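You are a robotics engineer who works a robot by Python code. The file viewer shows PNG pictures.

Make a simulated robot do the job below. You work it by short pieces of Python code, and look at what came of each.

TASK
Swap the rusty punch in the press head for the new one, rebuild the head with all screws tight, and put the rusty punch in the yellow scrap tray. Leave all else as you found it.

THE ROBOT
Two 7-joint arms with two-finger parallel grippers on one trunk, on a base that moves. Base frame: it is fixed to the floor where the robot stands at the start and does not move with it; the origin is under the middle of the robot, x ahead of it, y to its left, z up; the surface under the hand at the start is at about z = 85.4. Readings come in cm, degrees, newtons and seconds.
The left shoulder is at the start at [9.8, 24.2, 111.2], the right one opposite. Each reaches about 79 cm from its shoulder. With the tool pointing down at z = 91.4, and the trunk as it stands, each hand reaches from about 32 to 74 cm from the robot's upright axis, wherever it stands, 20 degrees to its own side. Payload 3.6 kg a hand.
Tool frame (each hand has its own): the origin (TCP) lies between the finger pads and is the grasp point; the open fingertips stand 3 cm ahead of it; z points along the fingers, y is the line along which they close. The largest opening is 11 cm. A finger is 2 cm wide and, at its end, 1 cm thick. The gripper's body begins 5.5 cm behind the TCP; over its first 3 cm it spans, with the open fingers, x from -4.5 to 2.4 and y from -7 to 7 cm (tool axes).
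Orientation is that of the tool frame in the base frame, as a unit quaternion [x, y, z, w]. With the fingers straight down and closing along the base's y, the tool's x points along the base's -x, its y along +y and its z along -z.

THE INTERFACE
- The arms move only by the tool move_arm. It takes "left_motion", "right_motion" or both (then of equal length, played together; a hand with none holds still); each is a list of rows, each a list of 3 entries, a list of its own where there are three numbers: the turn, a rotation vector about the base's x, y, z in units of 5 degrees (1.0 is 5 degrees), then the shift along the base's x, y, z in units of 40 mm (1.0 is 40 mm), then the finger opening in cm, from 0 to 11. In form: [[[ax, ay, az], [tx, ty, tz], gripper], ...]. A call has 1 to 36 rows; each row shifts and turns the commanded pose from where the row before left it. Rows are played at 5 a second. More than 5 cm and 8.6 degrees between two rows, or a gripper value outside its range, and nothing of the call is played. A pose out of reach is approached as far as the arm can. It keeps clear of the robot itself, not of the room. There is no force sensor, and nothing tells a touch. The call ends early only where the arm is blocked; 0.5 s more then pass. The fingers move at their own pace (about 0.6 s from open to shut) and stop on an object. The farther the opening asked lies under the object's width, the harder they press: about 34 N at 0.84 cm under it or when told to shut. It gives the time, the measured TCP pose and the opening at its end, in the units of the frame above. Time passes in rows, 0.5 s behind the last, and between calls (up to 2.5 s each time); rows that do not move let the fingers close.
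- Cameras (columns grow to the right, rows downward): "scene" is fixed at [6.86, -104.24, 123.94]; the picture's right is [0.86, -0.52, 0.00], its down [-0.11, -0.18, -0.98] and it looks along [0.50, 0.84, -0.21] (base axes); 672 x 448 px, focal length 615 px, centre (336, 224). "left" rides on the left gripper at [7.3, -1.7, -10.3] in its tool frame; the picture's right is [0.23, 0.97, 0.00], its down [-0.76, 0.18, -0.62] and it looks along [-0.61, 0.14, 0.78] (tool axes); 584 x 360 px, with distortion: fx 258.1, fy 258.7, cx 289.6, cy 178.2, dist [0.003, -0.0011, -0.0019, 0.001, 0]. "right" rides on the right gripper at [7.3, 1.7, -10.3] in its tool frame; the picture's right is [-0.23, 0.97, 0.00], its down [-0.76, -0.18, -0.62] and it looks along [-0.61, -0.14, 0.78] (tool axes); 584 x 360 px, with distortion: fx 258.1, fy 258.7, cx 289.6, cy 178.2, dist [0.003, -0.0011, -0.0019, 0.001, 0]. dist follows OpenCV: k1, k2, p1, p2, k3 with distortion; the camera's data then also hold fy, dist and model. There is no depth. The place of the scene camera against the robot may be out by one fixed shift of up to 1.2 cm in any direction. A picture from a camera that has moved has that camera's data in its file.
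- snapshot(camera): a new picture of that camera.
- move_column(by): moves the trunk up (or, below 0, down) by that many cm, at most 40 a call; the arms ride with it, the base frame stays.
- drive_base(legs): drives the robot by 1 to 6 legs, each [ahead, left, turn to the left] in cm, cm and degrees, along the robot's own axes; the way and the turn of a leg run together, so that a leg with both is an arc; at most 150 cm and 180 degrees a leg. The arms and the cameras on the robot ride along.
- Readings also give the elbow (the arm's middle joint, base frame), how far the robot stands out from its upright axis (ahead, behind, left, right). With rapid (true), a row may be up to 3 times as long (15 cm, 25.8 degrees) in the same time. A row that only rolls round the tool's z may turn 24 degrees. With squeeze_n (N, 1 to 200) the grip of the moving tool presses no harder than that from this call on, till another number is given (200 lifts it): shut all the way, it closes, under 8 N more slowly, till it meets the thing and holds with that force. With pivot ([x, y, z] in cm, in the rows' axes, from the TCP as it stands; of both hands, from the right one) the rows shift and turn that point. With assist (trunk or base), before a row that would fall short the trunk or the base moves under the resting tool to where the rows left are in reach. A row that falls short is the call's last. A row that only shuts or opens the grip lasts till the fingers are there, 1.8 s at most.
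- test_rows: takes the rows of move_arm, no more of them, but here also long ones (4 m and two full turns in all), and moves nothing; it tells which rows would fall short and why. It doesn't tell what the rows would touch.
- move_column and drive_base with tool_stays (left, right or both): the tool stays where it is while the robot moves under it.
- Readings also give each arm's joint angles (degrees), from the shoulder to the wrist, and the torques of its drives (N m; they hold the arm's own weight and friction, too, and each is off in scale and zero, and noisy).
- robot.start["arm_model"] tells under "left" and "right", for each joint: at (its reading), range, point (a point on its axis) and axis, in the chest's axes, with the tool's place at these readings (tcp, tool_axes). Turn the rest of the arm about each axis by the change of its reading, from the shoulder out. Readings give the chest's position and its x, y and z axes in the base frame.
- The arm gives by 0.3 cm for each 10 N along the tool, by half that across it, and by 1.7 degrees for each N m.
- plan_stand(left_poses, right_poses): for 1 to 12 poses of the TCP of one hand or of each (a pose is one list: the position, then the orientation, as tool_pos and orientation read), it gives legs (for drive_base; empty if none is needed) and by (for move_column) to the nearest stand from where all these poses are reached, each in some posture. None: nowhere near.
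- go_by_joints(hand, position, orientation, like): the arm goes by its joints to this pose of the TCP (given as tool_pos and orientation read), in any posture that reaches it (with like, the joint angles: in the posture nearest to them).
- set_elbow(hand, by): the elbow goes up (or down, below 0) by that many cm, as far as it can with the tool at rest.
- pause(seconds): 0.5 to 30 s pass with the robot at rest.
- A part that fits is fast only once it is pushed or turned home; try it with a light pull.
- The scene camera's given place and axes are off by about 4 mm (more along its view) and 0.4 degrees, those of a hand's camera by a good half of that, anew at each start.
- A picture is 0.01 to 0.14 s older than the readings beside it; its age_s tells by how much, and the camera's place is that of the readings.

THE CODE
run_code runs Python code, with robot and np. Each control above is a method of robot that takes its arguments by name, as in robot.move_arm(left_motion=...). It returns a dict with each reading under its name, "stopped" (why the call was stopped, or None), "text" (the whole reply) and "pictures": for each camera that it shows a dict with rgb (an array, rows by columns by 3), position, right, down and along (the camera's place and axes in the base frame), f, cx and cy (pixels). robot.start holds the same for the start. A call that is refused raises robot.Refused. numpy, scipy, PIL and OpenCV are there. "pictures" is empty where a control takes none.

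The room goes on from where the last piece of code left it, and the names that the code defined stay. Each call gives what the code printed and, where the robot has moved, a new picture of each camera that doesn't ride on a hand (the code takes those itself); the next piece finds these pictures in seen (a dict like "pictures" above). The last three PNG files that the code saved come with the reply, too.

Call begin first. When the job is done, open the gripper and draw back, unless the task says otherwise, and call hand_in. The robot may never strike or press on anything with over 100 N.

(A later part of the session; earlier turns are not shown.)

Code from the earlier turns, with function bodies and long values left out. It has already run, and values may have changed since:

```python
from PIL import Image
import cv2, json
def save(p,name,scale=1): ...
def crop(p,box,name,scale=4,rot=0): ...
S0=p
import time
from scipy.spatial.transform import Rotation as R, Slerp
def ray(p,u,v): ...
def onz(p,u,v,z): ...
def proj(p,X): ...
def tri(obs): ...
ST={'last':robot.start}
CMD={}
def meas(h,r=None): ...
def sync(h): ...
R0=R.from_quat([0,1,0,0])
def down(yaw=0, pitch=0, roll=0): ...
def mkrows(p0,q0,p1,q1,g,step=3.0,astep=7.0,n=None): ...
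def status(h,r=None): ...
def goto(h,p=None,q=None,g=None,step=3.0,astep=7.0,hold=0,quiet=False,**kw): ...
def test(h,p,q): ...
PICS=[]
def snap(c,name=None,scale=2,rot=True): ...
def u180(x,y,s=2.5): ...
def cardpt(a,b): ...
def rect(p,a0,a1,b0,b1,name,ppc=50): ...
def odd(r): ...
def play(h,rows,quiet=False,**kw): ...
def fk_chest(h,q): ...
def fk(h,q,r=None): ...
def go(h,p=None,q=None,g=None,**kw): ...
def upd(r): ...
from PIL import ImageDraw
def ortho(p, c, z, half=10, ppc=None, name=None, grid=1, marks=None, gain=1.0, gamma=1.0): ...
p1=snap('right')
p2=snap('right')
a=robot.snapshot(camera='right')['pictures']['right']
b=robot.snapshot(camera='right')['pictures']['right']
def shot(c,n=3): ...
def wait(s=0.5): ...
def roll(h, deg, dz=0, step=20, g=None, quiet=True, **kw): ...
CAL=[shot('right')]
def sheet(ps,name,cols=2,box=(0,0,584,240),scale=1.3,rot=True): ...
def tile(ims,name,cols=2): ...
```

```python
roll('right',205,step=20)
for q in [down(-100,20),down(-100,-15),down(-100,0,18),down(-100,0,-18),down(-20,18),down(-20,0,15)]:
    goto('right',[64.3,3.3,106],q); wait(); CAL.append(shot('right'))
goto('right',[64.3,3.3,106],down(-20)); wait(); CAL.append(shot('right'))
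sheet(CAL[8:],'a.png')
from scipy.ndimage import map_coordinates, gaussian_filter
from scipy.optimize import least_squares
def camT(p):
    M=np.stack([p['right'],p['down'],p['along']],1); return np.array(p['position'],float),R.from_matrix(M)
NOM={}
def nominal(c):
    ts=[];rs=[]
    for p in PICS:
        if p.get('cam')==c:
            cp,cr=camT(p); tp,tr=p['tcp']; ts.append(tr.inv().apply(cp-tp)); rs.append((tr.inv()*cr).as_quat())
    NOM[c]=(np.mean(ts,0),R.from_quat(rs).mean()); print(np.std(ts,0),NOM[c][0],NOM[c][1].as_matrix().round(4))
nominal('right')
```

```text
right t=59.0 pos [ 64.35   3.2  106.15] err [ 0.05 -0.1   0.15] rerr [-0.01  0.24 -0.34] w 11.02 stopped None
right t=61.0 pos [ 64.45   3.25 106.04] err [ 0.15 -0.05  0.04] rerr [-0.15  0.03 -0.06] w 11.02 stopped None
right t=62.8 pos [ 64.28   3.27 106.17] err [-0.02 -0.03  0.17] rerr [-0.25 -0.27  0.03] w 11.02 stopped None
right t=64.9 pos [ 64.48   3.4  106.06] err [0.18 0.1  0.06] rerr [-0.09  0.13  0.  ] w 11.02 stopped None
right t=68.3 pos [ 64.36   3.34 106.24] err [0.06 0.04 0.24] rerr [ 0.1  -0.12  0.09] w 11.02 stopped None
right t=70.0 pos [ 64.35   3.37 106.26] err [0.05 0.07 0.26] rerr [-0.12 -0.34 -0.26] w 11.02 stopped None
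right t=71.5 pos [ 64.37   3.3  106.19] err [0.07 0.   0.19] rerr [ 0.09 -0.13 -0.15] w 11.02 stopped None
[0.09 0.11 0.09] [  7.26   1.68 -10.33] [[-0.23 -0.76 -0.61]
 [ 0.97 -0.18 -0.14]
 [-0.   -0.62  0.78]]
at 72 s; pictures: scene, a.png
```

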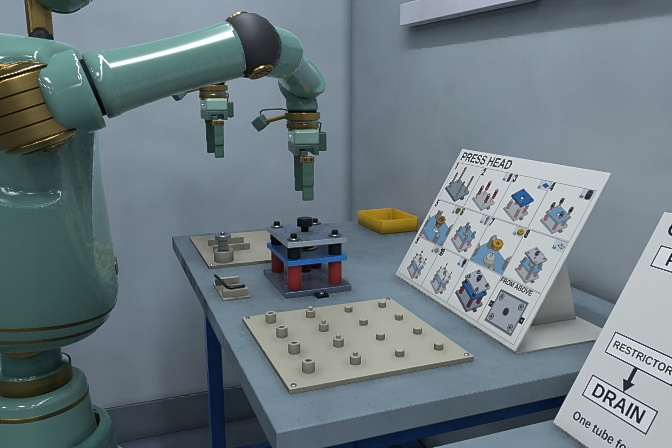

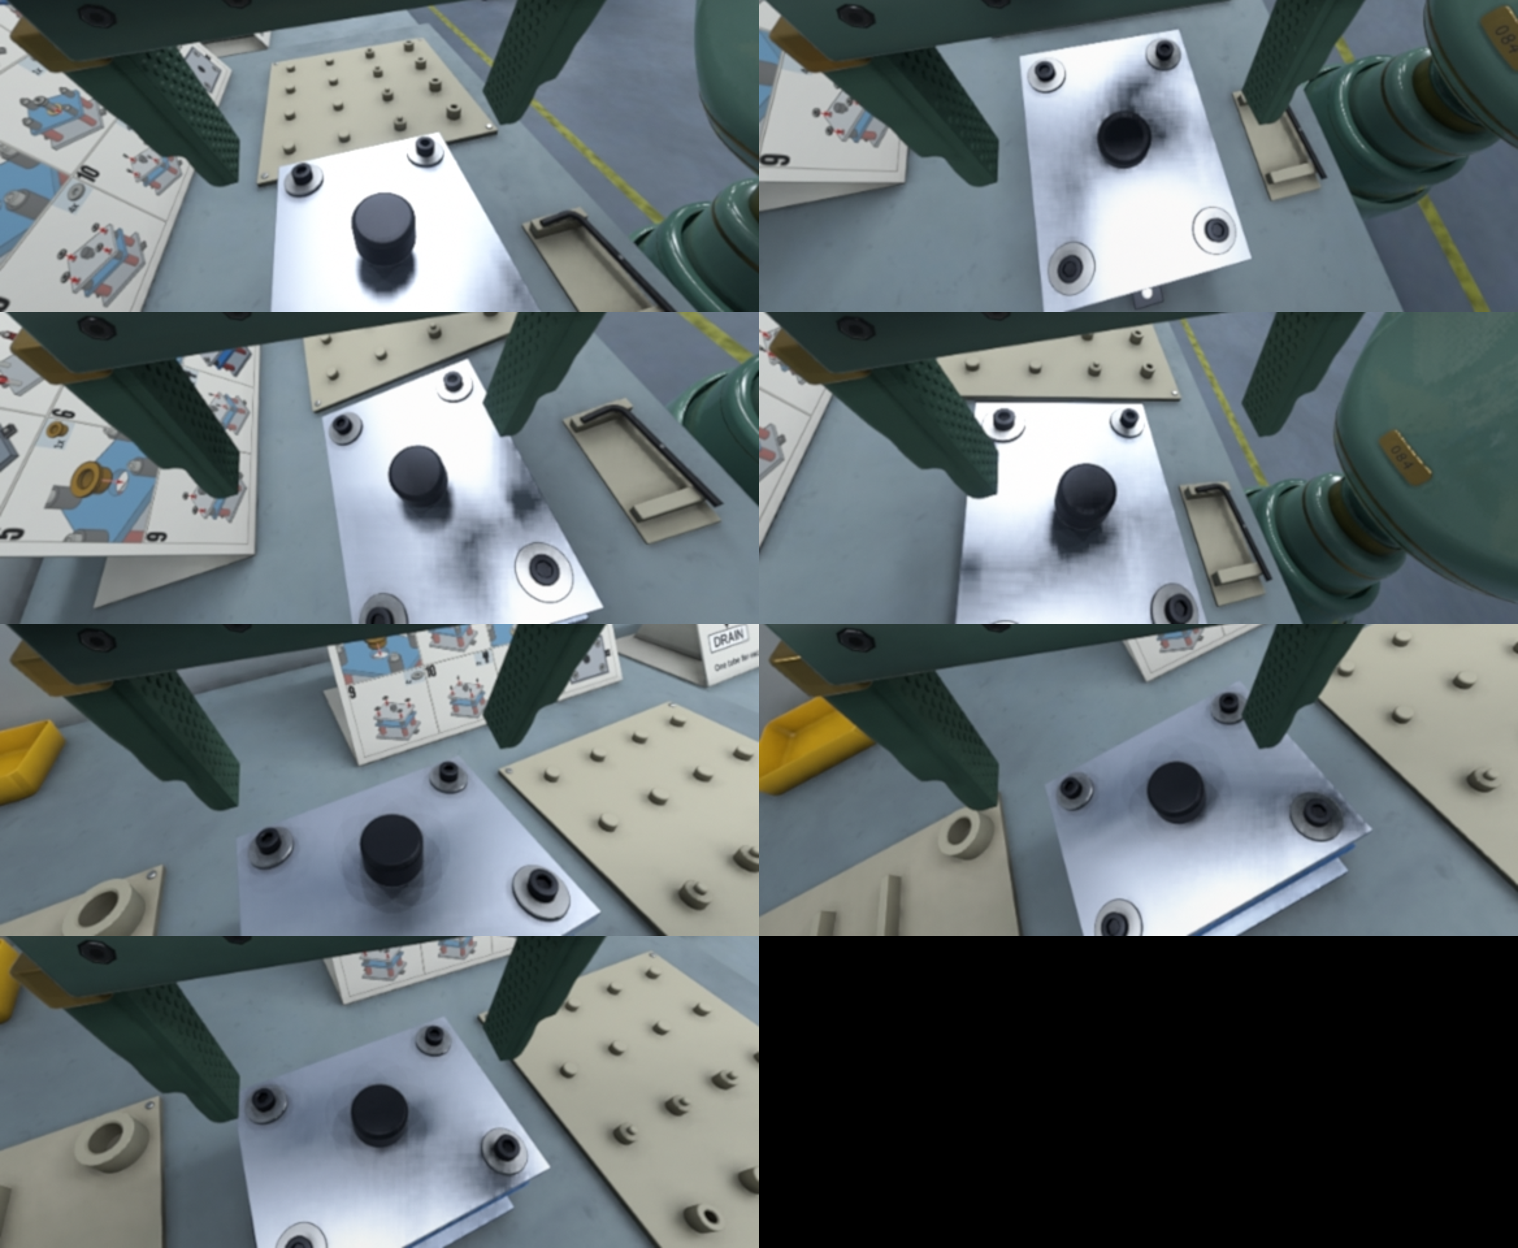

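```python
def mk(p,pos,rot):
    q=dict(p); M=rot.as_matrix(); q['position']=np.array(pos); q['right'],q['down'],q['along']=M[:,0],M[:,1],M[:,2]; return q
def fproj(p,X,pos=None,M=None):
    if pos is None: pos=p['position']; M=np.stack([p['right'],p['down'],p['along']],1)
    c=(np.atleast_2d(X)-pos)@M; a=c[:,0]/c[:,2]; b=c[:,1]/c[:,2]
    if 'dist' in p:
        k1,k2,p1,p2,k3=p['dist']; r2=a*a+b*b; f=1+k1*r2+k2*r2*r2
        a,b=a*f+2*p1*a*b+p2*(r2+2*a*a),b*f+p1*(r2+2*b*b)+2*p2*a*b
    return np.stack([a*p['f']+p['cx'],b*p.get('fy',p['f'])+p['cy']],1)
def gray(p):
    if 'g' not in p:
        f=p['f32'] if 'f32' in p else p['rgb'].astype(np.float32)
        p['g']=f.mean(2)
        m=(f[...,1]>f[...,0]*1.25+2)&(f[...,1]>f[...,2]*1.02)
        m=cv2.morphologyEx(m.astype(np.uint8),cv2.MORPH_OPEN,np.ones((3,3),np.uint8))
        p['mask']=cv2.dilate(m,np.ones((7,7),np.uint8))>0
    return p['g']
def edges(p,uv,nr,L=3,sign=0,thr=4,usemask=True):
    g=gray(p); s=np.arange(-L,L+.01,.25)
    P=uv[:,None,:]+s[None,:,None]*nr[:,None,:]
    I=map_coordinates(g,[P[...,1],P[...,0]],order=3,mode='nearest')
    D=np.gradient(I,.25,axis=1); D=np.abs(D) if sign==0 else D*sign
    k=D.argmax(1); ok=(k>0)&(k<len(s)-1); k=np.clip(k,1,len(s)-2); i=np.arange(len(k))
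    a,b,c=D[i,k-1],D[i,k],D[i,k+1]; off=s[k]+.25*.5*(a-c)/np.minimum(a-2*b+c,-1e-6)
    e=uv+off[:,None]*nr; H,W=g.shape
    ok&=(b>thr)&(e[:,0]>3)&(e[:,0]<W-4)&(e[:,1]>3)&(e[:,1]<H-4)
    if usemask: ok&=~p['mask'][np.clip(e[:,1].round().astype(int),0,H-1),np.clip(e[:,0].round().astype(int),0,W-1)]
    return e,ok,b
def cyl_samples(p,cy,n=28,only=None):
    x,y,z0,z1,r=cy; th=np.arange(n)*2*np.pi/n
    d=np.stack([np.cos(th),np.sin(th)],1); c=p['position']
    facing=((c[:2]-[x,y])@d.T-r)>0
    lv=np.where(facing,0.,1.)
    keep=np.ones(n,bool)
    if only=='top': keep=~facing
    if only=='fulltop': lv[:]=1
    return th[keep],lv[keep]
def cyl_pts(cy,th,lv):
    x,y,z0,z1,r=cy; return np.stack([x+r*np.cos(th),y+r*np.sin(th),z0+lv*(z1-z0)],1)
def cyl_obs(p,cy,L=3,sign=1,thr=4,n=28,only=None,usemask=True):
    th,lv=cyl_samples(p,cy,n,only); X=cyl_pts(cy,th,lv); uv=fproj(p,X)
    t=fproj(p,cyl_pts(cy,th+1e-3,lv))-uv; nr=np.stack([t[:,1],-t[:,0]],1); nr/=np.linalg.norm(nr,axis=1)[:,None]
    cc=fproj(p,np.stack([np.full_like(th,cy[0]),np.full_like(th,cy[1]),X[:,2]],1)); nr*=np.sign(((uv-cc)*nr).sum(1))[:,None]
    e,ok,b=edges(p,uv,nr,L,sign,thr,usemask); return th[ok],lv[ok],e[ok],nr[ok]
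def line_obs(p,A,B,L=3,sign=0,thr=4,n=20,usemask=True):
    s=(np.arange(n)+.5)/n; X=A+s[:,None]*(B-A); uv=fproj(p,X); t=fproj(p,X+1e-3*(B-A))-uv
    nr=np.stack([t[:,1],-t[:,0]],1); nr/=np.linalg.norm(nr,axis=1)[:,None]
    e,ok,b=edges(p,uv,nr,L,sign,thr,usemask); ok&=((X-p['position'])@p['along']>2); return s[ok],e[ok],nr[ok]
def overlay(p,cyls=[],lines=[],pts=[],box=None,scale=3,gamma=1.0,rot=True):
    box=box or (0,0,584,240)
    f=p['f32'] if 'f32' in p else p['rgb']
    im=Image.fromarray(np.clip(255*(f/255.)**gamma,0,255).astype(np.uint8)).crop(box); im=im.resize((int(im.width*scale),int(im.height*scale)),Image.BICUBIC)
    D=ImageDraw.Draw(im); T=lambda uv:[tuple((q+.5-np.array(box[:2]))*scale-.5) for q in uv]
    th=np.linspace(0,2*np.pi,40)
    for cy in cyls:
        for lv in (0,1): D.line(T(fproj(p,cyl_pts(cy,th,np.full(40,lv)))),fill=(255,0,0) if lv else (0,255,0))
    for A,B in lines: D.line(T(fproj(p,np.linspace(A,B,10))),fill=(255,255,0))
    for X in pts:
        (u,v),=T(fproj(p,X)); D.line([(u-4,v),(u+4,v)],fill=(0,255,255)); D.line([(u,v-4),(u,v+4)],fill=(0,255,255))
    return im.rotate(180) if rot else im
# hand-read first guesses
s=1.3
def U(k,x,y): return (CAL[k],584-(x-759*(k%2))/s-.5,240-(y-312*(k//2))/s-.5)
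print(tri([U(0,250,250),U(2,267,602)][:1]+[U(4,472,750),U(5,1162,711),U(6,325,1030)]))
print(tri([U(0,494,280),U(1,1264,170),U(2,448,407),U(3,1125,389),U(4,286,735)]))
print(tri([U(0,482,126),U(1,1167,78),U(2,324,397),U(4,237,875),U(7,1273,1159)]))
print(tri([U(0,296,107),U(1,1007,184),U(2,267,602),U(4,482,906),U(5,1260,801),U(6,450,1039)]))
print('corners',tri([U(0,205,287),U(4,495,733),U(5,1170,693),U(6,310,1014)]),tri([U(1,1304,179),U(2,472,395),U(3,1129,371),U(4,269,718)]),tri([U(1,1172,62),U(2,309,382),U(4,192,912),U(7,1317,1174)]),tri([U(3,1306,543),U(5,1299,811),U(6,473,1025)]))
```

```text
(array([60.88,  9.61, 96.68]), [0.5, 0.34, 0.24, 0.21])
(array([59.3 , -2.53, 96.62]), [0.56, 0.28, 0.17, 0.33, 0.35])
(array([67.72, -3.74, 96.82]), [0.32, 0.31, 0.28, 0.5, 0.41])
(array([69.57,  8.23, 96.92]), [0.36, 0.38, 0.42, 0.49, 0.41, 0.44])
corners (array([59.55, 11.74, 96.  ]), [0.49, 0.36, 0.36, 0.2]) (array([57.2 , -4.32, 95.7 ]), [0.38, 0.03, 0.15, 0.28]) (array([69.07, -6.03, 95.88]), [0.23, 0.29, 0.45, 0.46]) (array([ 68.15,   6.29, 104.61]), [4.73, 2.97, 2.12])
at 72 s; pictures: none, as the robot has not moved
```

```python
def U2(k,x,y): return (CAL[8+k],584-(x-759*(k%2))/s-.5,240-(y-312*(k//2))/s-.5)
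OBS={'NL':[U(0,250,250),U(4,472,750),U(5,1162,711),U(6,325,1030),U(7,1021,1085)],
'NR':[U(0,494,280),U(1,1264,170),U(2,448,407),U(3,1125,389),U(4,286,735),U2(0,426,147),U2(1,1164,49),U2(4,543,882),U2(6,507,1146)],
'FR':[U(0,482,126),U(1,1167,78),U(2,324,397),U(4,237,875),U(7,1273,1159),U2(0,302,171),U2(1,1044,70),U2(4,449,769),U2(6,434,1033)],
'FL':[U(0,296,107),U(1,1007,184),U(2,267,602),U(4,482,906),U(5,1260,801),U(6,450,1039),U2(1,1069,269),U2(4,267,838),U2(6,263,1097)]}
def toolpose(p):
    # average of the readings that came with this picture
    cp,cr=camT(p); t,r=NOM[p['cam']]; r2=cr*r.inv(); p2=cp-r2.apply(t); tp,tr=p['tcp']
    return (p2+tp)/2,R.concatenate([r2,tr]).mean()
def camfrom(tp,tr,he):
    return tp+tr.apply(he[0]),tr*he[1]
def HEp(c,x): return (NOM[c][0]+x[:3],R.from_rotvec(x[3:6],degrees=True)*NOM[c][1])
names=['NL','NR','FR','FL']
X0=np.array([[60.9,9.6,96.8],[59.3,-2.5,96.8],[67.7,-3.7,96.8],[69.6,8.2,96.8]])
def res(x):
    he=HEp('right',x); X=x[6:].reshape(4,3); out=[]
    for n,Xi in zip(names,X):
        for p,u,v in OBS[n]:
            cp,cr=camfrom(*toolpose(p),he); out+=list(fproj(p,Xi,cp,cr.as_matrix())[0]-[u,v])
    return np.r_[out,x[:3]/.3,x[3:6]/.4]
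sol=least_squares(res,np.r_[np.zeros(6),X0.ravel()],loss='soft_l1'); print(sol.x[:6],sol.x[6:].reshape(4,3),np.std(sol.fun))
for p in CAL:
    cp,cr=camT(p); t,r=NOM['right']; r2=cr*r.inv(); p2_=cp-r2.apply(t)
    print(p2_-p['cmd'][0],p['tcp'][0]-p['cmd'][0],(r2*p['cmd'][1].inv()).as_rotvec(degrees=True),(p['tcp'][1]*p['cmd'][1].inv()).as_rotvec(degrees=True))
```

```text
[ 0.21 -0.34 -0.05 -0.1   0.17  0.61] [[61.11  9.92 96.29]
 [58.91 -2.44 96.3 ]
 [67.55 -4.   96.39]
 [69.77  8.31 96.48]] 0.6928467364550575
[-0.09 -0.12  0.22] [0.   0.02 0.09] [-0.02  0.16 -0.19] [ 0.1   0.12 -0.13]
[ 0.   -0.06  0.27] [-0.04  0.05  0.1 ] [ 0.05 -0.21  0.02] [ 0.07 -0.14 -0.02]
[ 0.06 -0.02  0.08] [-0.07  0.01  0.02] [-0.11  0.11 -0.1 ] [-0.18  0.15 -0.18]
[-0.01 -0.15  0.04] [0.   0.05 0.08] [-0.35  0.1  -0.1 ] [-0.31  0.1  -0.08]
[ 0.14 -0.05  0.18] [-0.01  0.09  0.24] [-0.05  0.07 -0.16] [-0.12  0.1  -0.13]
[ 0.04 -0.04  0.08] [-0.05  0.1   0.21] [ 0.03  0.35 -0.2 ] [ 0.07  0.22 -0.17]
[ 0.02 -0.14  0.18] [ 0.09 -0.06  0.14] [0.31 0.26 0.08] [ 0.21  0.42 -0.02]
[ 0.07 -0.13  0.19] [ 0.   -0.04  0.09] [ 0.23  0.17 -0.03] [0.3  0.16 0.03]
[-0.01 -0.03 -0.01] [ 0.09 -0.1   0.1 ] [-0.01  0.06 -0.22] [-0.03  0.11 -0.15]
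[ 0.18 -0.08 -0.03] [ 0.14 -0.06  0.07] [-0.11  0.02  0.04] [-0.23  0.12 -0.05]
[ 0.15 -0.1   0.26] [-0.01 -0.02  0.17] [-0.34 -0.18  0.11] [-0.32 -0.19  0.01]
[ 0.02 -0.05  0.1 ] [0.16 0.07 0.11] [-0.22 -0.03 -0.01] [-0.18  0.06  0.01]
[ 0.03 -0.05  0.27] [0.07 0.06 0.23] [ 0.1  -0.18  0.01] [ 0.08 -0.25  0.07]
[0.03 0.02 0.18] [0.05 0.08 0.23] [-0.18 -0.48 -0.38] [-0.23 -0.32 -0.27]
[ 0.07 -0.06  0.09] [0.07 0.01 0.19] [ 0.05 -0.16 -0.14] [ 0.09 -0.13 -0.15]
at 72 s; pictures: none, as the robot has not moved
```

```python
HE={'right':HEp('right',sol.x)}
def cal(p):
    q=mk(p,*camfrom(*toolpose(p),HE[p['cam']])); return q
def rectc(v):
    cx,cy,yaw,a,b,z=v; Rz=R.from_euler('z',yaw,degrees=True)
    return Rz.apply(np.array([[-a,b,0],[-a,-b,0],[a,-b,0],[a,b,0]]))+[cx,cy,z]
def ct(obs): return tri([(cal(p),u,v) for p,u,v in obs])
print(ct([U(0,205,287),U(4,495,733),U(5,1170,693),U(6,310,1014)]),ct([U(1,1304,179),U(2,472,395),U(3,1129,371),U(4,269,718)]),ct([U(1,1172,62),U(2,309,382),U(4,192,912),U(7,1317,1174)]),ct([U(5,1299,811),U(6,473,1025),U2(4,237,840)]))
print('knob',ct([U(0,380,167),U(2,373,473),U(4,367,790),U(6,374,1105),U2(0,383,216)]))
print('mat1',ct([U(0,565,136),U(1,1197,58),U(2,303,376),U2(0,259,185),U2(4,499,771)]),ct([U(1,1450,265),U(4,249,685),U2(0,497,130),U(5,860,831)]),ct([U2(0,271,62),U2(4,674,702),U2(6,652,951)]))
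print('mat2',ct([U(0,247,73),U(5,1419,873),U(7,1149,978),U2(4,163,866)][:3]),ct([U(1,872,219),U(4,546,713),U(5,1158,657),U(6,253,1002),U(7,866,1133)]))
```

```text
(array([59.75, 12.14, 95.53]), [0.09, 0.36, 0.4, 0.09]) (array([56.63, -4.17, 95.28]), [0.09, 0.17, 0.06, 0.04]) (array([68.88, -6.34, 95.35]), [0.04, 0.01, 0.03, 0.03]) (array([71.87, 10.03, 95.41]), [0.08, 0.17, 0.09])
knob (array([64.3 ,  2.99, 98.37]), [0.11, 0.01, 0.06, 0.11, 0.09])
mat1 (array([ 72.31, -16.79,  84.42]), [0.08, 0.15, 0.15, 0.16, 0.1]) (array([ 43.92, -11.22,  85.01]), [0.32, 0.21, 0.21, 0.16]) (array([ 67.23, -47.22,  83.77]), [0.15, 0.18, 0.22])
mat2 (array([82.53, 17.42, 85.09]), [0.14, 0.25, 0.33]) (array([ 61.26,   8.2 , 105.34]), [5.1, 3.82, 1.83, 3.39, 5.41])
at 72 s; pictures: none, as the robot has not moved
```

```python
for P,q in [([56,-6,106],down(-5)),([56,11,106],down(-20)),([60,3,119],down(-11)),([66,-8,115],down(-11,-10)),([66,12,115],down(-11,-10)),([52,3,112],down(-11,10))]:
    goto('right',P,q); wait(); CAL.append(shot('right'))
sheet(CAL[15:],'a.png')
```

```text
right t=73.5 pos [ 56.11  -6.   106.21] err [0.11 0.   0.21] rerr [-0.01 -0.34 -0.27] w 11.02 stopped None
right t=75.6 pos [ 56.16  11.08 105.99] err [ 0.16  0.08 -0.01] rerr [ 0.23 -0.04 -0.04] w 11.02 stopped None
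right t=77.7 pos [ 60.     2.79 119.23] err [ 0.   -0.21  0.23] rerr [ 0.34 -0.03 -0.25] w 11.02 stopped None
NOTE None ['right hand out of reach, approached as far as the arm can: row 5 (row 5: joint 7 at its end (1 is at the shoulder); short by 1.5 cm and 1.0 degrees)']
right t=79.6 pos [ 65.27  -6.78 115.66] err [-0.73  1.22  0.66] rerr [ 0.12 -1.48 -0.55] w 11.02 stopped None
Traceback (most recent call last):
  File "code21", line 2, in <module>
    goto('right',P,q); wait(); CAL.append(shot('right'))
    ~~~~^^^^^^^^^^^^^
  File "code4", line 36, in goto
    return play(h,rows,quiet,**kw)
  File "code9", line 14, in play
    print('NOTE',r['stopped'],o); status(h); sync(h); raise RuntimeError('move ended early')
                                                      ^^^^^^^^^^^^^^^^^^^^^^^^^^^^^^^^^^^^^^
RuntimeError: move ended early
at 80 s; pictures: scene
```

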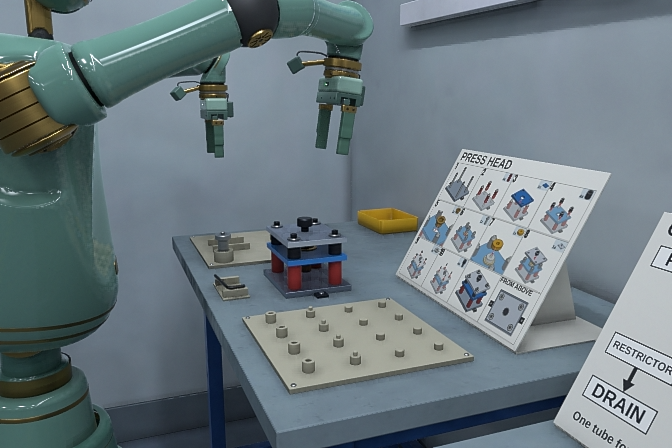

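```python
wait(); CAL.append(shot('right'))
for P,q in [([64,-4,113],down(-90,-8)),([62,11,113],down(-90,0)),([52,3,110],down(-50,10))]:
    goto('right',P,q); wait(); CAL.append(shot('right'))
sheet(CAL[15:],'a.png')
```

```text
right t=82.9 pos [ 63.99  -4.05 112.9 ] err [-0.01 -0.05 -0.1 ] rerr [-0.13  0.39  0.19] w 11.02 stopped None
right t=85.1 pos [ 61.94  10.87 112.85] err [-0.06 -0.13 -0.15] rerr [-0.08  0.08  0.08] w 11.02 stopped None
right t=87.2 pos [ 51.99   2.86 109.99] err [-0.01 -0.14 -0.01] rerr [ 0.07 -0.02  0.27] w 11.02 stopped None
at 88 s; pictures: scene, a.png
```

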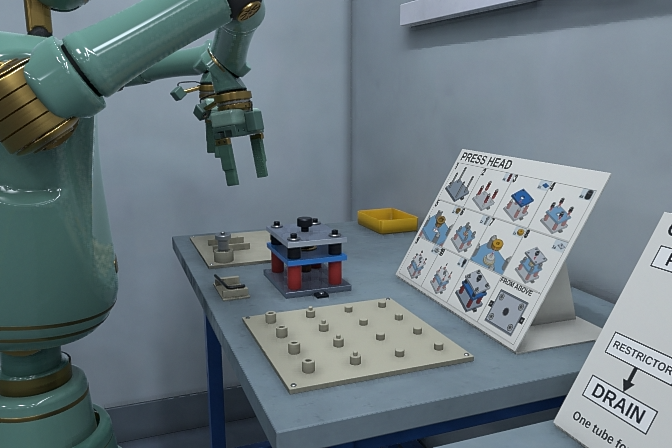

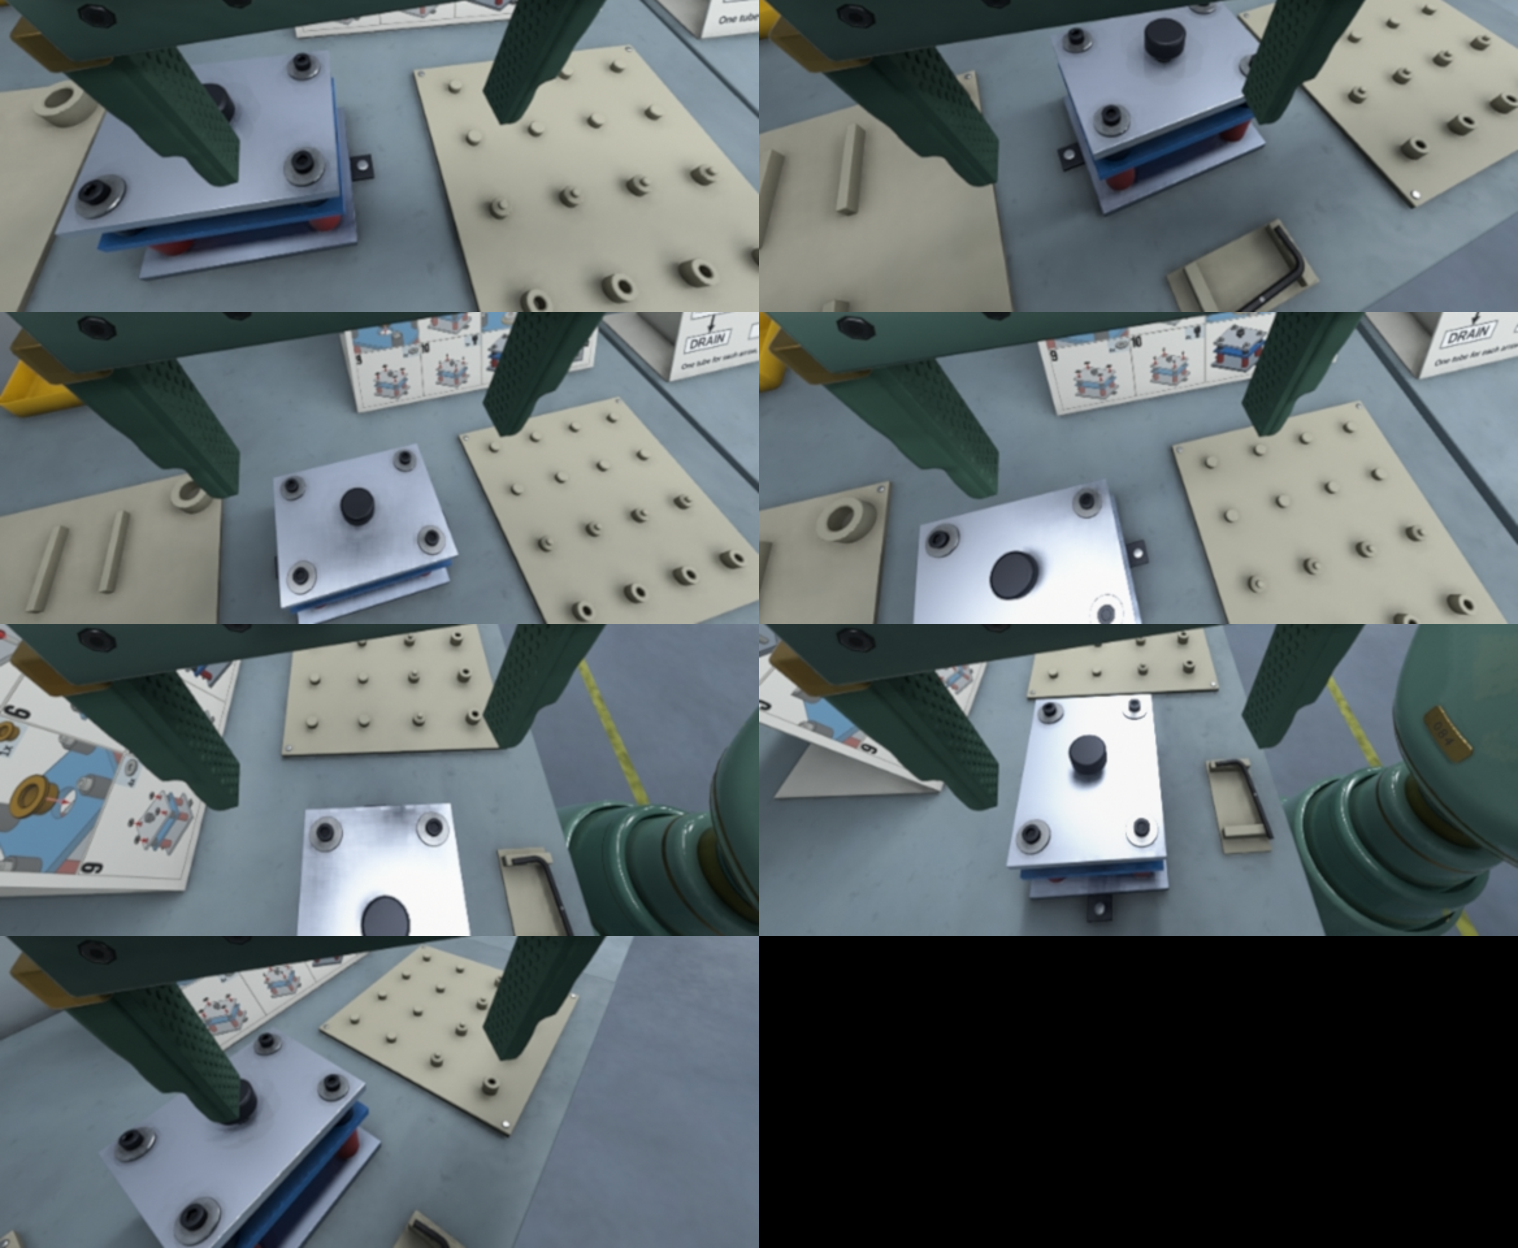

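```python
def U3(k,x,y): return (CAL[15+k],584-(x-759*(k%2))/s-.5,240-(y-312*(k//2))/s-.5)
OBS['NL']+=[U3(0,92,190),U3(1,1112,111),U3(2,300,576),U3(5,1141,827),U3(6,192,1217)]
OBS['NR']+=[U3(0,303,160),U3(2,431,536),U3(3,1106,613),U3(4,433,827),U3(5,1135,704),U3(6,333,1081)]
OBS['FR']+=[U3(0,302,60),U3(2,404,456),U3(3,1087,498),U3(4,324,831),U3(5,1048,709),U3(6,266,1038)]
OBS['FL']+=[U3(1,1075,34),U3(2,290,484),U3(3,938,536),U3(5,1030,833),U3(6,129,1138)]
OBS['m1a']=[U(0,575,143),U(1,1207,59),U(2,309,371),U2(0,265,176),U2(4,508,771),U3(0,420,73),U3(2,465,438),U3(3,1179,450),U3(4,289,748),U3(5,1032,692),U3(6,325,1027)]
OBS['m1b']=[U(1,1445,252),U(4,240,690),U2(0,489,126),U(5,846,843),U3(1,1416,194),U3(5,1213,684),U3(6,506,1124)]
OBS['m2a']=[U(0,236,78),U(5,1415,861),U3(1,968,76),U3(3,881,489)]
OBS['m2b']=[U(1,864,230),U(4,556,717),U(5,1167,657),U(6,259,995),U(7,871,1126)]
names=['NL','NR','FR','FL','m1a','m1b','m2a','m2b']
X0=np.array([[60.9,9.6,96.8],[59.3,-2.5,96.8],[67.7,-3.7,96.8],[69.6,8.2,96.8],[71,-16,86],[45,-11,86],[81,18,86],[51,23,86]])
def res(x):
    he=HEp('right',x); X=x[6:].reshape(-1,3); out=[]
    for n,Xi in zip(names,X):
        for p,u,v in OBS[n]:
            cp,cr=camfrom(*toolpose(p),he); out+=list(fproj(p,Xi,cp,cr.as_matrix())[0]-[u,v])
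    return np.r_[out,x[:3]/.3,x[3:6]/.4]
sol=least_squares(res,np.r_[np.zeros(6),X0.ravel()],loss='soft_l1'); print(sol.x[:6],sol.x[6:].reshape(-1,3),np.std(sol.fun))
HE={'right':HEp('right',sol.x)}; PT=dict(zip(names,sol.x[6:].reshape(-1,3)))
print(ct([U(0,205,287),U(4,495,733),U(5,1170,693),U(6,310,1014),U3(2,281,607)]),ct([U(1,1304,179),U(2,472,395),U(3,1129,371),U(4,269,718),U3(2,458,554)]),ct([U(1,1172,62),U(2,309,382),U(4,192,912),U(7,1317,1174),U3(2,417,444)]),ct([U(5,1299,811),U(6,473,1025),U2(4,237,840),U3(2,274,478)]))
print('knob',ct([U(0,380,167),U(2,373,473),U(4,367,790),U(6,374,1105),U2(0,383,216)]))
```

```text
[-0.02 -0.49  0.36 -0.14  0.01  0.02] [[ 61.21   9.6   96.79]
 [ 59.18  -2.28  96.69]
 [ 67.5   -3.71  96.74]
 [ 69.52   8.16  96.82]
 [ 71.3  -16.24  85.86]
 [ 45.28 -11.87  85.88]
 [ 81.24  18.05  85.94]
 [ 60.69  10.63  99.71]] 17.093924741002475
(array([59.84, 11.77, 95.92]), [0.09, 0.35, 0.37, 0.09, 0.04]) (array([57.07, -3.89, 95.8 ]), [0.06, 0.18, 0.06, 0.06, 0.08]) (array([68.8 , -5.93, 95.75]), [0.04, 0.01, 0.01, 0.03, 0.02]) (array([71.49,  9.76, 95.89]), [0.04, 0.18, 0.12, 0.07])
knob (array([64.29,  3.  , 98.64]), [0.11, 0.0, 0.04, 0.11, 0.05])
at 88 s; pictures: none, as the robot has not moved
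```

```python
from scipy.sparse import lil_matrix
MOD=dict(scr=np.array([PT[n][:2] for n in names[:4]]),sz=np.array([96.1,96.85,0.62]),knob=np.array([64.3,3.0,98.64,1.5]),
 plate=np.array([64.3,2.93,-9.8,5.95,7.95,95.82]),mat1=None)
a,b=PT['m1a'],PT['m1b']; d=(a-b)[:2]; L=np.linalg.norm(d); yaw=np.degrees(np.arctan2(d[1],d[0])); print(L,yaw)
e=d/L; l=np.array([-e[1],e[0]]); c=(a+b)[:2]/2-l*L/2
MOD['mat1']=np.array([c[0],c[1],yaw,L/2+0.8,L/2+0.8,85.85])
def modelgeo(M):
    cy=[(x,y,M['sz'][0],M['sz'][1],M['sz'][2]) for x,y in M['scr']]
    k=M['knob']; cy.append((k[0],k[1],k[2]-1.2,k[2],k[3]))
    ln=[]
    for n in ['plate','mat1']:
        C=rectc(M[n]); ln+=[(C[i],C[(i+1)%4]) for i in range(4)]
    return cy,ln
cy,ln=modelgeo(MOD)
tile([overlay(cal(CAL[i]),cy,ln,scale=1.3) for i in [0,2,8,9,15,17,19,21]],'a.png')
```

```text
26.379456512720978 -9.524619868867733
at 88 s; pictures: a.png
```

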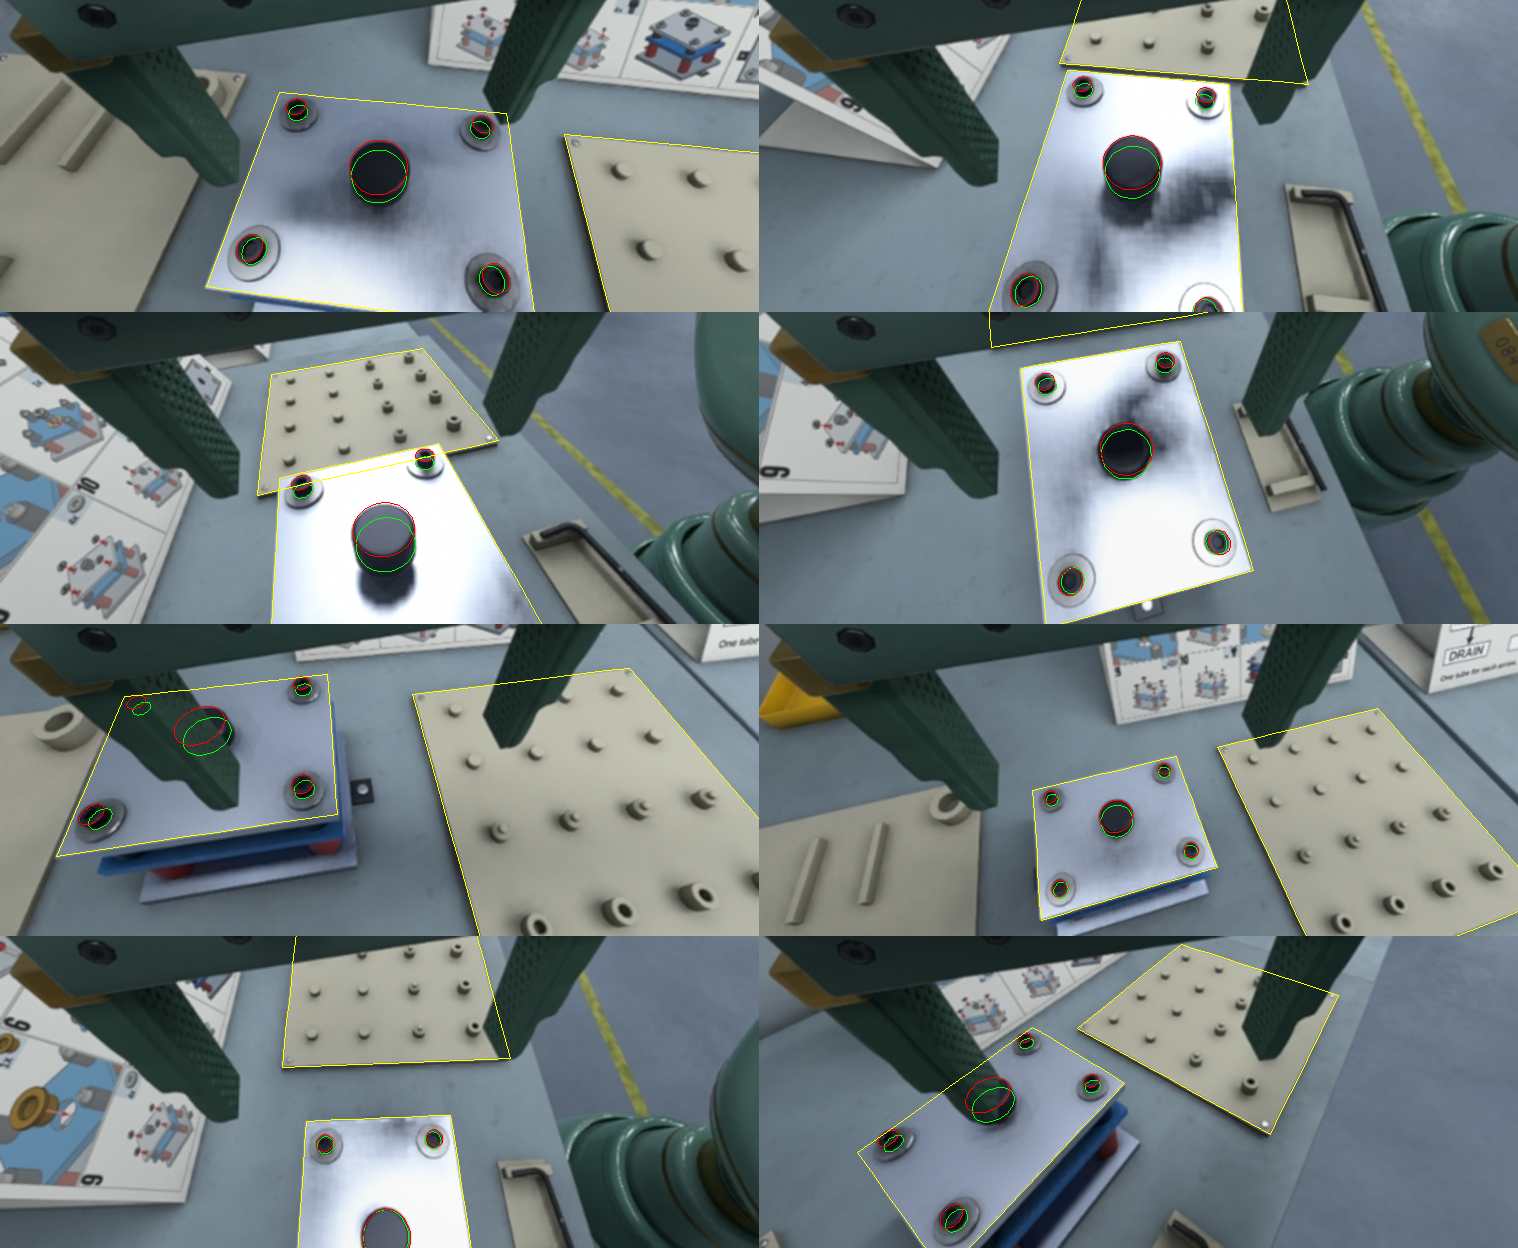

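```python
KEYS=['scr','sz','knob','plate','mat1']
def pack(M): return np.concatenate([M[k].ravel() for k in KEYS])
def unpack(v):
    M={};i=0
    for k in KEYS: n=MOD[k].size; M[k]=v[i:i+n].reshape(MOD[k].shape); i+=n
    return M
def hidden_by_head(p,X):
    # does the ray to X pass the head's box?
    c=p['position']; pl=MOD['plate']; Rz=R.from_euler('z',-pl[2],degrees=True); out=np.zeros(len(X),bool)
    for z in np.linspace(86,97.2,12):
        t=(z-c[2])/(X[:,2]-c[2]); Q=Rz.apply(c+t[:,None]*(X-c)-[pl[0],pl[1],0]); out|=(abs(Q[:,0])<pl[3]+.7)&(abs(Q[:,1])<pl[4]+.7)&(t<1)
    return out
def gather(q,M,L,use=None):
    cy,ln=modelgeo(M); o=[]
    for i,c in enumerate(cy):
        if use is not None and ('c',i) not in use: continue
        if (np.array(c[:2]+(c[3],))-q['position'])@q['along']<3: continue
        th,lv,e,nr=cyl_obs(q,c,L=L,sign=1,thr=5,only='top' if i==4 else None,n=28 if i<4 else 40)
        if len(th)>3: o.append(('c',i,th,lv,e,nr))
    for i,(A,B) in enumerate(ln):
        if use is not None and ('l',i) not in use: continue
        s_,e,nr=line_obs(q,A,B,L=L,thr=4,n=16)
        if i>=4 and len(s_): k=~hidden_by_head(q,A+s_[:,None]*(B-A)); s_,e,nr=s_[k],e[k],nr[k]
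        if len(s_)>2: o.append(('l',i,s_,None,e,nr))
    return o
def obsres(p,cp,Mx,o,cy,ln):
    X=[];E=[];N=[]
    for t,i,a,b,e,nr in o:
        X.append(cyl_pts(cy[i],a,b) if t=='c' else ln[i][0]+a[:,None]*(ln[i][1]-ln[i][0])); E.append(e);N.append(nr)
    if not X: return np.zeros(0)
    return ((fproj(p,np.vstack(X),cp,Mx)-np.vstack(E))*np.vstack(N)).sum(1)
def BA(views,c,hex0,fixmodel=False,iters=(3,2,1.5)):
    global MOD
    nv=len(views); TP=[toolpose(p) for p in views]; nm=len(pack(MOD)); m0=pack(MOD)
    x=np.r_[hex0,m0,np.zeros(6*nv)]
    for p in views: gray(p)
    def cam(x,k):
        d=x[6+nm+6*k:12+nm+6*k]; tp,tr=TP[k]
        return camfrom(tp+d[:3],R.from_rotvec(d[3:],degrees=True)*tr,HEp(c,x))
    for L in iters:
        M=unpack(x[6:6+nm]); O=[gather(mk(p,*cam(x,k)),M,L) for k,p in enumerate(views)]
        def f(x,parts=False):
            cy,ln=modelgeo(unpack(x[6:6+nm])); out=[]
            for k,p in enumerate(views):
                cp,cr=cam(x,k); d=x[6+nm+6*k:12+nm+6*k]
                out.append(np.r_[obsres(p,cp,cr.as_matrix(),O[k],cy,ln)/.6,d[:3]/.05,d[3:]/.07])
            out.append(np.r_[x[:3]/.4,x[3:6]/.4,(x[6:6+nm]-m0)/(1e-3 if fixmodel else 1.)])
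            return out if parts else np.concatenate(out)
        parts=f(x,True); S=lil_matrix((sum(map(len,parts)),len(x)),dtype=int); i=0
        for k,pt in enumerate(parts):
            S[i:i+len(pt),:6+nm]=1
            if k<nv: S[i:i+len(pt),6+nm+6*k:12+nm+6*k]=1
            i+=len(pt)
        for it in range(4):
            from scipy.optimize._numdiff import approx_derivative
            r_=f(x); J=approx_derivative(f,x,method='2-point',abs_step=1e-5,sparsity=S).toarray(); w=1/(1+(r_/1.0)**2)
            i=0
            for k,pt in enumerate(parts):
                if k<nv: w[i+len(pt)-6:i+len(pt)]=1
                else: w[i:]=1
                i+=len(pt)
            H=J.T@(J*w[:,None]); x=x-np.linalg.solve(H,J.T@(w*r_))
        print('L',L,'med px',np.median(abs(f(x)))*.6,'he',x[:6].round(3))
    print('sd he',np.sqrt(np.diag(np.linalg.inv(H)))[:6].round(3))
    if not fixmodel: MOD=unpack(x[6:6+nm])
    HE[c]=HEp(c,x)
    for k,p in enumerate(views): p['best']=cam(x,k)
    return x,x[6+nm:].reshape(-1,6)
t0=time.time(); xR,dv=BA(CAL,'right',sol.x[:6]); print(time.time()-t0)
np.set_printoptions(precision=3)
print(MOD); print(dv.std(0))
for p,d in zip(CAL,dv):
    tp,tr=toolpose(p); print(tp+d[:3]-p['cmd'][0],(R.from_rotvec(d[3:],degrees=True)*tr*p['cmd'][1].inv()).as_rotvec(degrees=True))
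```

```text
code18:27: RuntimeWarning: invalid value encountered in cast
  if usemask: ok&=~p['mask'][np.clip(e[:,1].round().astype(int),0,H-1),np.clip(e[:,0].round().astype(int),0,W-1)]
L 3 med px 0.0999048500908545 he [-0.04 -0.45  0.38 -0.1  -0.04  0.14]
L 2 med px 0.09714131904093773 he [-0.04 -0.45  0.38 -0.09 -0.05  0.15]
L 1.5 med px 0.09776354338206796 he [-0.04 -0.45  0.38 -0.09 -0.04  0.15]
sd he [0.02 0.02 0.07 0.03 0.03 0.09]
17.567311763763428
{'scr': array([[61.227,  9.574],
       [59.155, -2.245],
       [67.431, -3.7  ],
       [69.502,  8.124]]), 'sz': array([96.25 , 96.958,  0.627]), 'knob': array([64.326,  2.934, 98.416,  1.568]), 'plate': array([64.322,  2.927, -9.972,  5.969,  7.986, 95.803]), 'mat1': array([ 56.012, -27.076,  -9.919,  13.967,  13.992,  85.796])}
[0.032 0.023 0.038 0.031 0.019 0.03 ]
[ 0.019 -0.056  0.154] [ 0.01   0.11  -0.136]
[-0.011 -0.014  0.172] [ 0.055 -0.187  0.036]
[ 0.045 -0.016  0.067] [-0.126  0.109 -0.13 ]
[ 0.008 -0.005  0.083] [-0.306  0.095 -0.106]
[0.06  0.008 0.144] [-0.094  0.081 -0.15 ]
[0.005 0.018 0.111] [ 0.069  0.26  -0.229]
[ 0.047 -0.134  0.083] [0.208 0.358 0.009]
[ 0.016 -0.093  0.147] [0.249 0.154 0.007]
[ 0.024 -0.094  0.074] [-0.106  0.109 -0.172]
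[ 0.088 -0.034  0.093] [-0.16   0.098 -0.036]
[ 0.072 -0.048  0.185] [-0.305 -0.177  0.059]
[ 0.062 -0.021  0.087] [-0.197 -0.002  0.041]
[ 0.043 -0.004  0.212] [ 0.137 -0.193  0.041]
[0.026 0.032 0.225] [-0.169 -0.418 -0.317]
[ 0.042 -0.047  0.172] [ 0.048 -0.14  -0.169]
[0.138 0.063 0.115] [-0.124 -0.13  -0.341]
[ 0.169 -0.06   0.065] [ 0.236 -0.013  0.052]
[-0.084 -0.223  0.225] [ 0.278 -0.065 -0.388]
[ 0.01  -0.046 -0.02 ] [-0.114 -0.074  0.128]
[-0.041 -0.074  0.008] [-0.142  0.374  0.366]
[ 0.03  -0.146 -0.132] [-0.143  0.102  0.078]
[-0.024 -0.176 -0.015] [-0.196  0.098  0.132]
at 88 s; pictures: none, as the robot has not moved
```

```python
import warnings; warnings.filterwarnings('ignore')
SCR=dict(zip(['NL','NR','FR','FL'],MOD['scr']))
def loc(p,use=None,Ls=(3,1.5),M=None,verbose=False):
    # refine the tool pose of picture p on the model's edges
    M=M or MOD; gray(p); tp,tr=toolpose(p); d=np.zeros(6); cy,ln=modelgeo(M); he=HE[p['cam']]
    cam=lambda d:camfrom(tp+d[:3],R.from_rotvec(d[3:],degrees=True)*tr,he)
    for L in Ls:
        o=gather(mk(p,*cam(d)),M,L,use)
        def f(d):
            cp,cr=cam(d); r=obsres(p,cp,cr.as_matrix(),o,cy,ln)/.5
            return np.r_[np.sign(r)*np.sqrt(np.log1p(r*r)),d[:3]/.05,d[3:]/.07]
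        d=least_squares(f,d).x
    q=mk(p,*cam(d)); q['tool']=(tp+d[:3],R.from_rotvec(d[3:],degrees=True)*tr)
    if verbose: print('loc d',d,'n',sum(len(x[2]) for x in o),'tool',q['tool'][0])
    return q
def fingerlines(q,w):
    tp,tr=q['tool']; L=[]
    for sgn in (1,-1):
        y=sgn*w/2; c=[[1,y,0],[1,y,3],[-1,y,3],[-1,y,0]]
        L+=[(tp+tr.apply(c[i]),tp+tr.apply(c[i+1])) for i in range(3)]
        L.append((tp+tr.apply([1,y,3]),tp+tr.apply([1,y+sgn,3])))
    return L
x,y=SCR['NR']
goto('right',[x,y,102],down(-100),g=3); wait()
q=loc(shot('right'),verbose=True); cy,ln=modelgeo(MOD)
a=overlay(q,cy,ln+fingerlines(q,q['width']),box=(200,0,400,180),scale=4,gamma=0.6)
b=overlay(q,box=(200,0,400,180),scale=4,gamma=0.6)
tile([a,b],'a.png'); print(ST['last']['right_joint angles'],q['width'])
```

```text
right t=89.7 pos [ 59.2   -2.42 101.88] err [ 0.045 -0.175 -0.12 ] rerr [-0.045  0.411 -0.139] w 3.03 stopped None
loc d [-0.042  0.071  0.102 -0.033  0.044 -0.004] n 106 tool [ 59.146  -2.39  102.023]
[114.5, 11.2, -114.4, 89.9, -95.4, 83.5, -43.8] 3.03
at 90 s; pictures: scene, a.png
```

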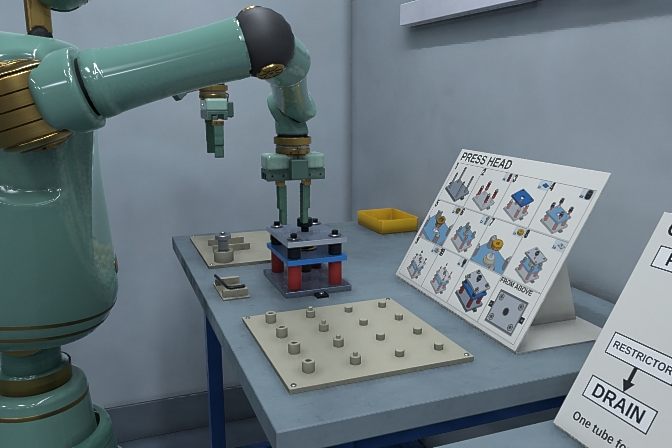

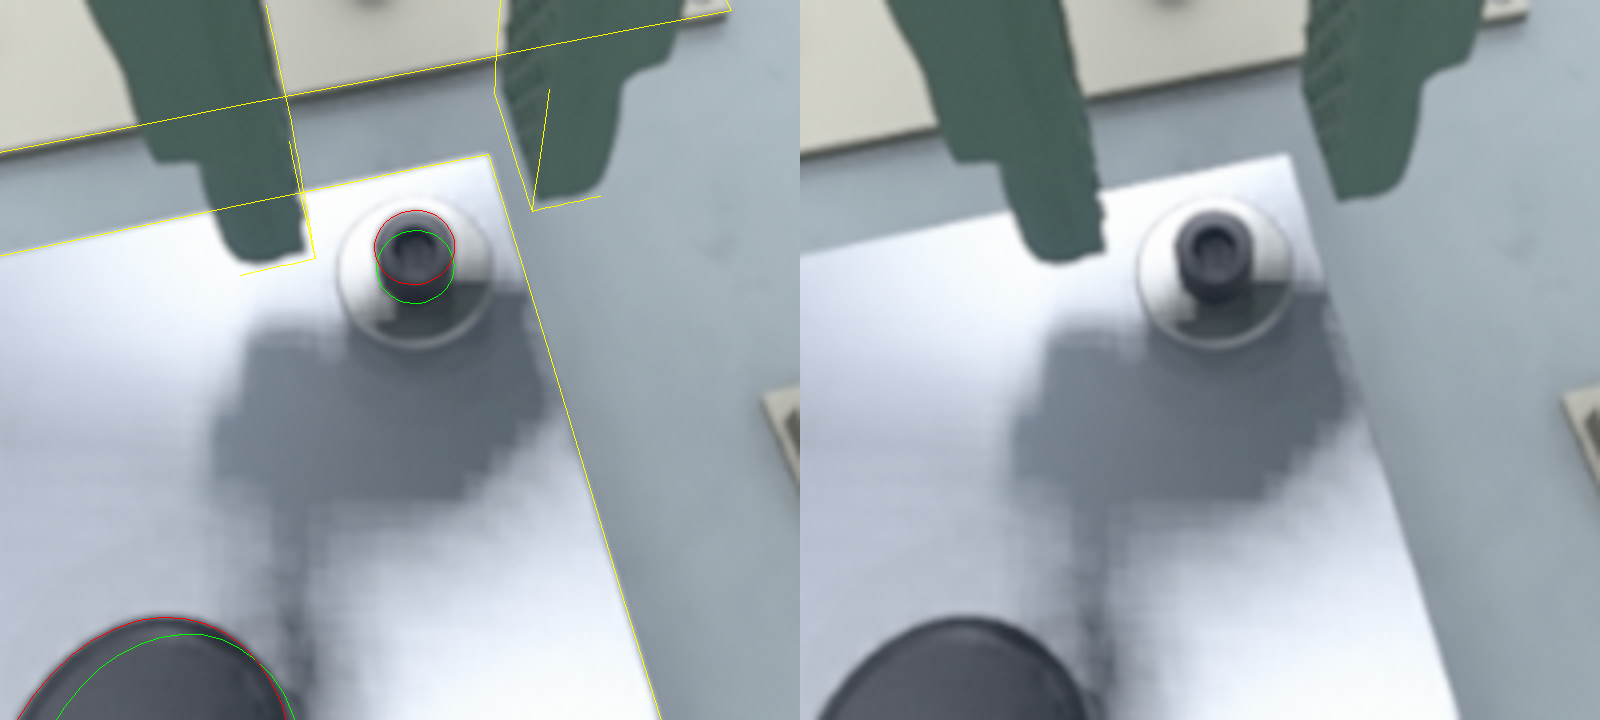

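```python
def servo(h,P,Q=None,use=None,n=2,tol=0.03,verbose=True):
    P=np.array(P,float)
    for i in range(n+1):
        q=loc(shot(h,2),use); tp,tr=q['tool']; e=P-tp
        er=np.zeros(3) if Q is None else (Q*tr.inv()).as_rotvec(degrees=True)
        if verbose: print(' servo err',e,er)
        if i==n or (np.abs(e).max()<tol and np.abs(er).max()<0.15): break
        assert np.linalg.norm(e)<1.5
        play(h,[[list(er/5),list(e/4),CMD[h][2]]],quiet=True); wait()
    return q
def tq(h): return ST['last'][h+'_joint torques']
def grip(h,g,n=1,**kw):
    return play(h,[[[0,0,0],[0,0,0],float(g)]]*n,**kw)
def yawof(h):
    return (meas(h)[1]*R0.inv()).as_euler('zyx',degrees=True)[0]
goto('right',[x,y,100.4],down(-100),g=2.6); wait()
q=servo('right',[x,y,100.4],down(-100))
play('right',[[[0,0,0],[0,0,-0.5/4],2.6]]*2); wait()
q0=servo('right',[x,y,99.4],down(-100),n=1); print(tq('right'))
grip('right',0); wait(); print(tq('right'))
for i in range(8):
    roll('right',3); print(round(yawof('right'),2),tq('right')[6],ST['last']['right_width'],meas('right')[0])
q=loc(shot('right'))
tile([overlay(q0,box=(200,0,400,180),scale=4,gamma=0.6),overlay(q,box=(200,0,400,180),scale=4,gamma=0.6)],'a.png')
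```

```text
right t=90.9 pos [ 58.98  -2.37 100.51] err [-0.175 -0.125  0.11 ] rerr [-0.221  0.263  0.022] w 2.63 stopped None
 servo err [ 0.092  0.119 -0.124] [ 0.241 -0.382  0.004]
 servo err [-0.045  0.039  0.023] [-0.202 -0.228  0.   ]
 servo err [ 0.006 -0.037  0.07 ] [0.03  0.168 0.032]
right t=94.2 pos [59.19 -2.09 99.21] err [-0.013 -0.002 -0.089] rerr [ 0.035  0.523 -0.145] w 2.63 stopped None
 servo err [-0.023 -0.082  0.135] [0.106 0.127 0.055]
 servo err [-0.026  0.008 -0.027] [0.08  0.127 0.056]
[15.62, -0.32, 7.44, -2.27, -0.01, 0.03, 0.17]
right t=96.3 pos [59.04 -2.28 99.47] err [-0.141 -0.11   0.036] rerr [-0.072  0.396 -0.199] w 1.21 stopped None
[16.87, 0.16, 8.04, -3.14, -0.37, -0.26, 0.2]
-97.22 0.07 1.21 [59.04 -2.28 99.47]
-94.3 0.06 1.21 [59.04 -2.28 99.47]
-91.13 0.13 1.21 [59.05 -2.28 99.47]
-87.89 0.07 1.21 [59.05 -2.28 99.47]
-85.22 0.09 1.21 [59.05 -2.28 99.47]
-82.05 0.18 1.21 [59.05 -2.28 99.47]
-79.13 0.1 1.21 [59.05 -2.27 99.47]
-76.44 0.09 1.21 [59.05 -2.26 99.47]
at 101 s; pictures: scene, a.png
```

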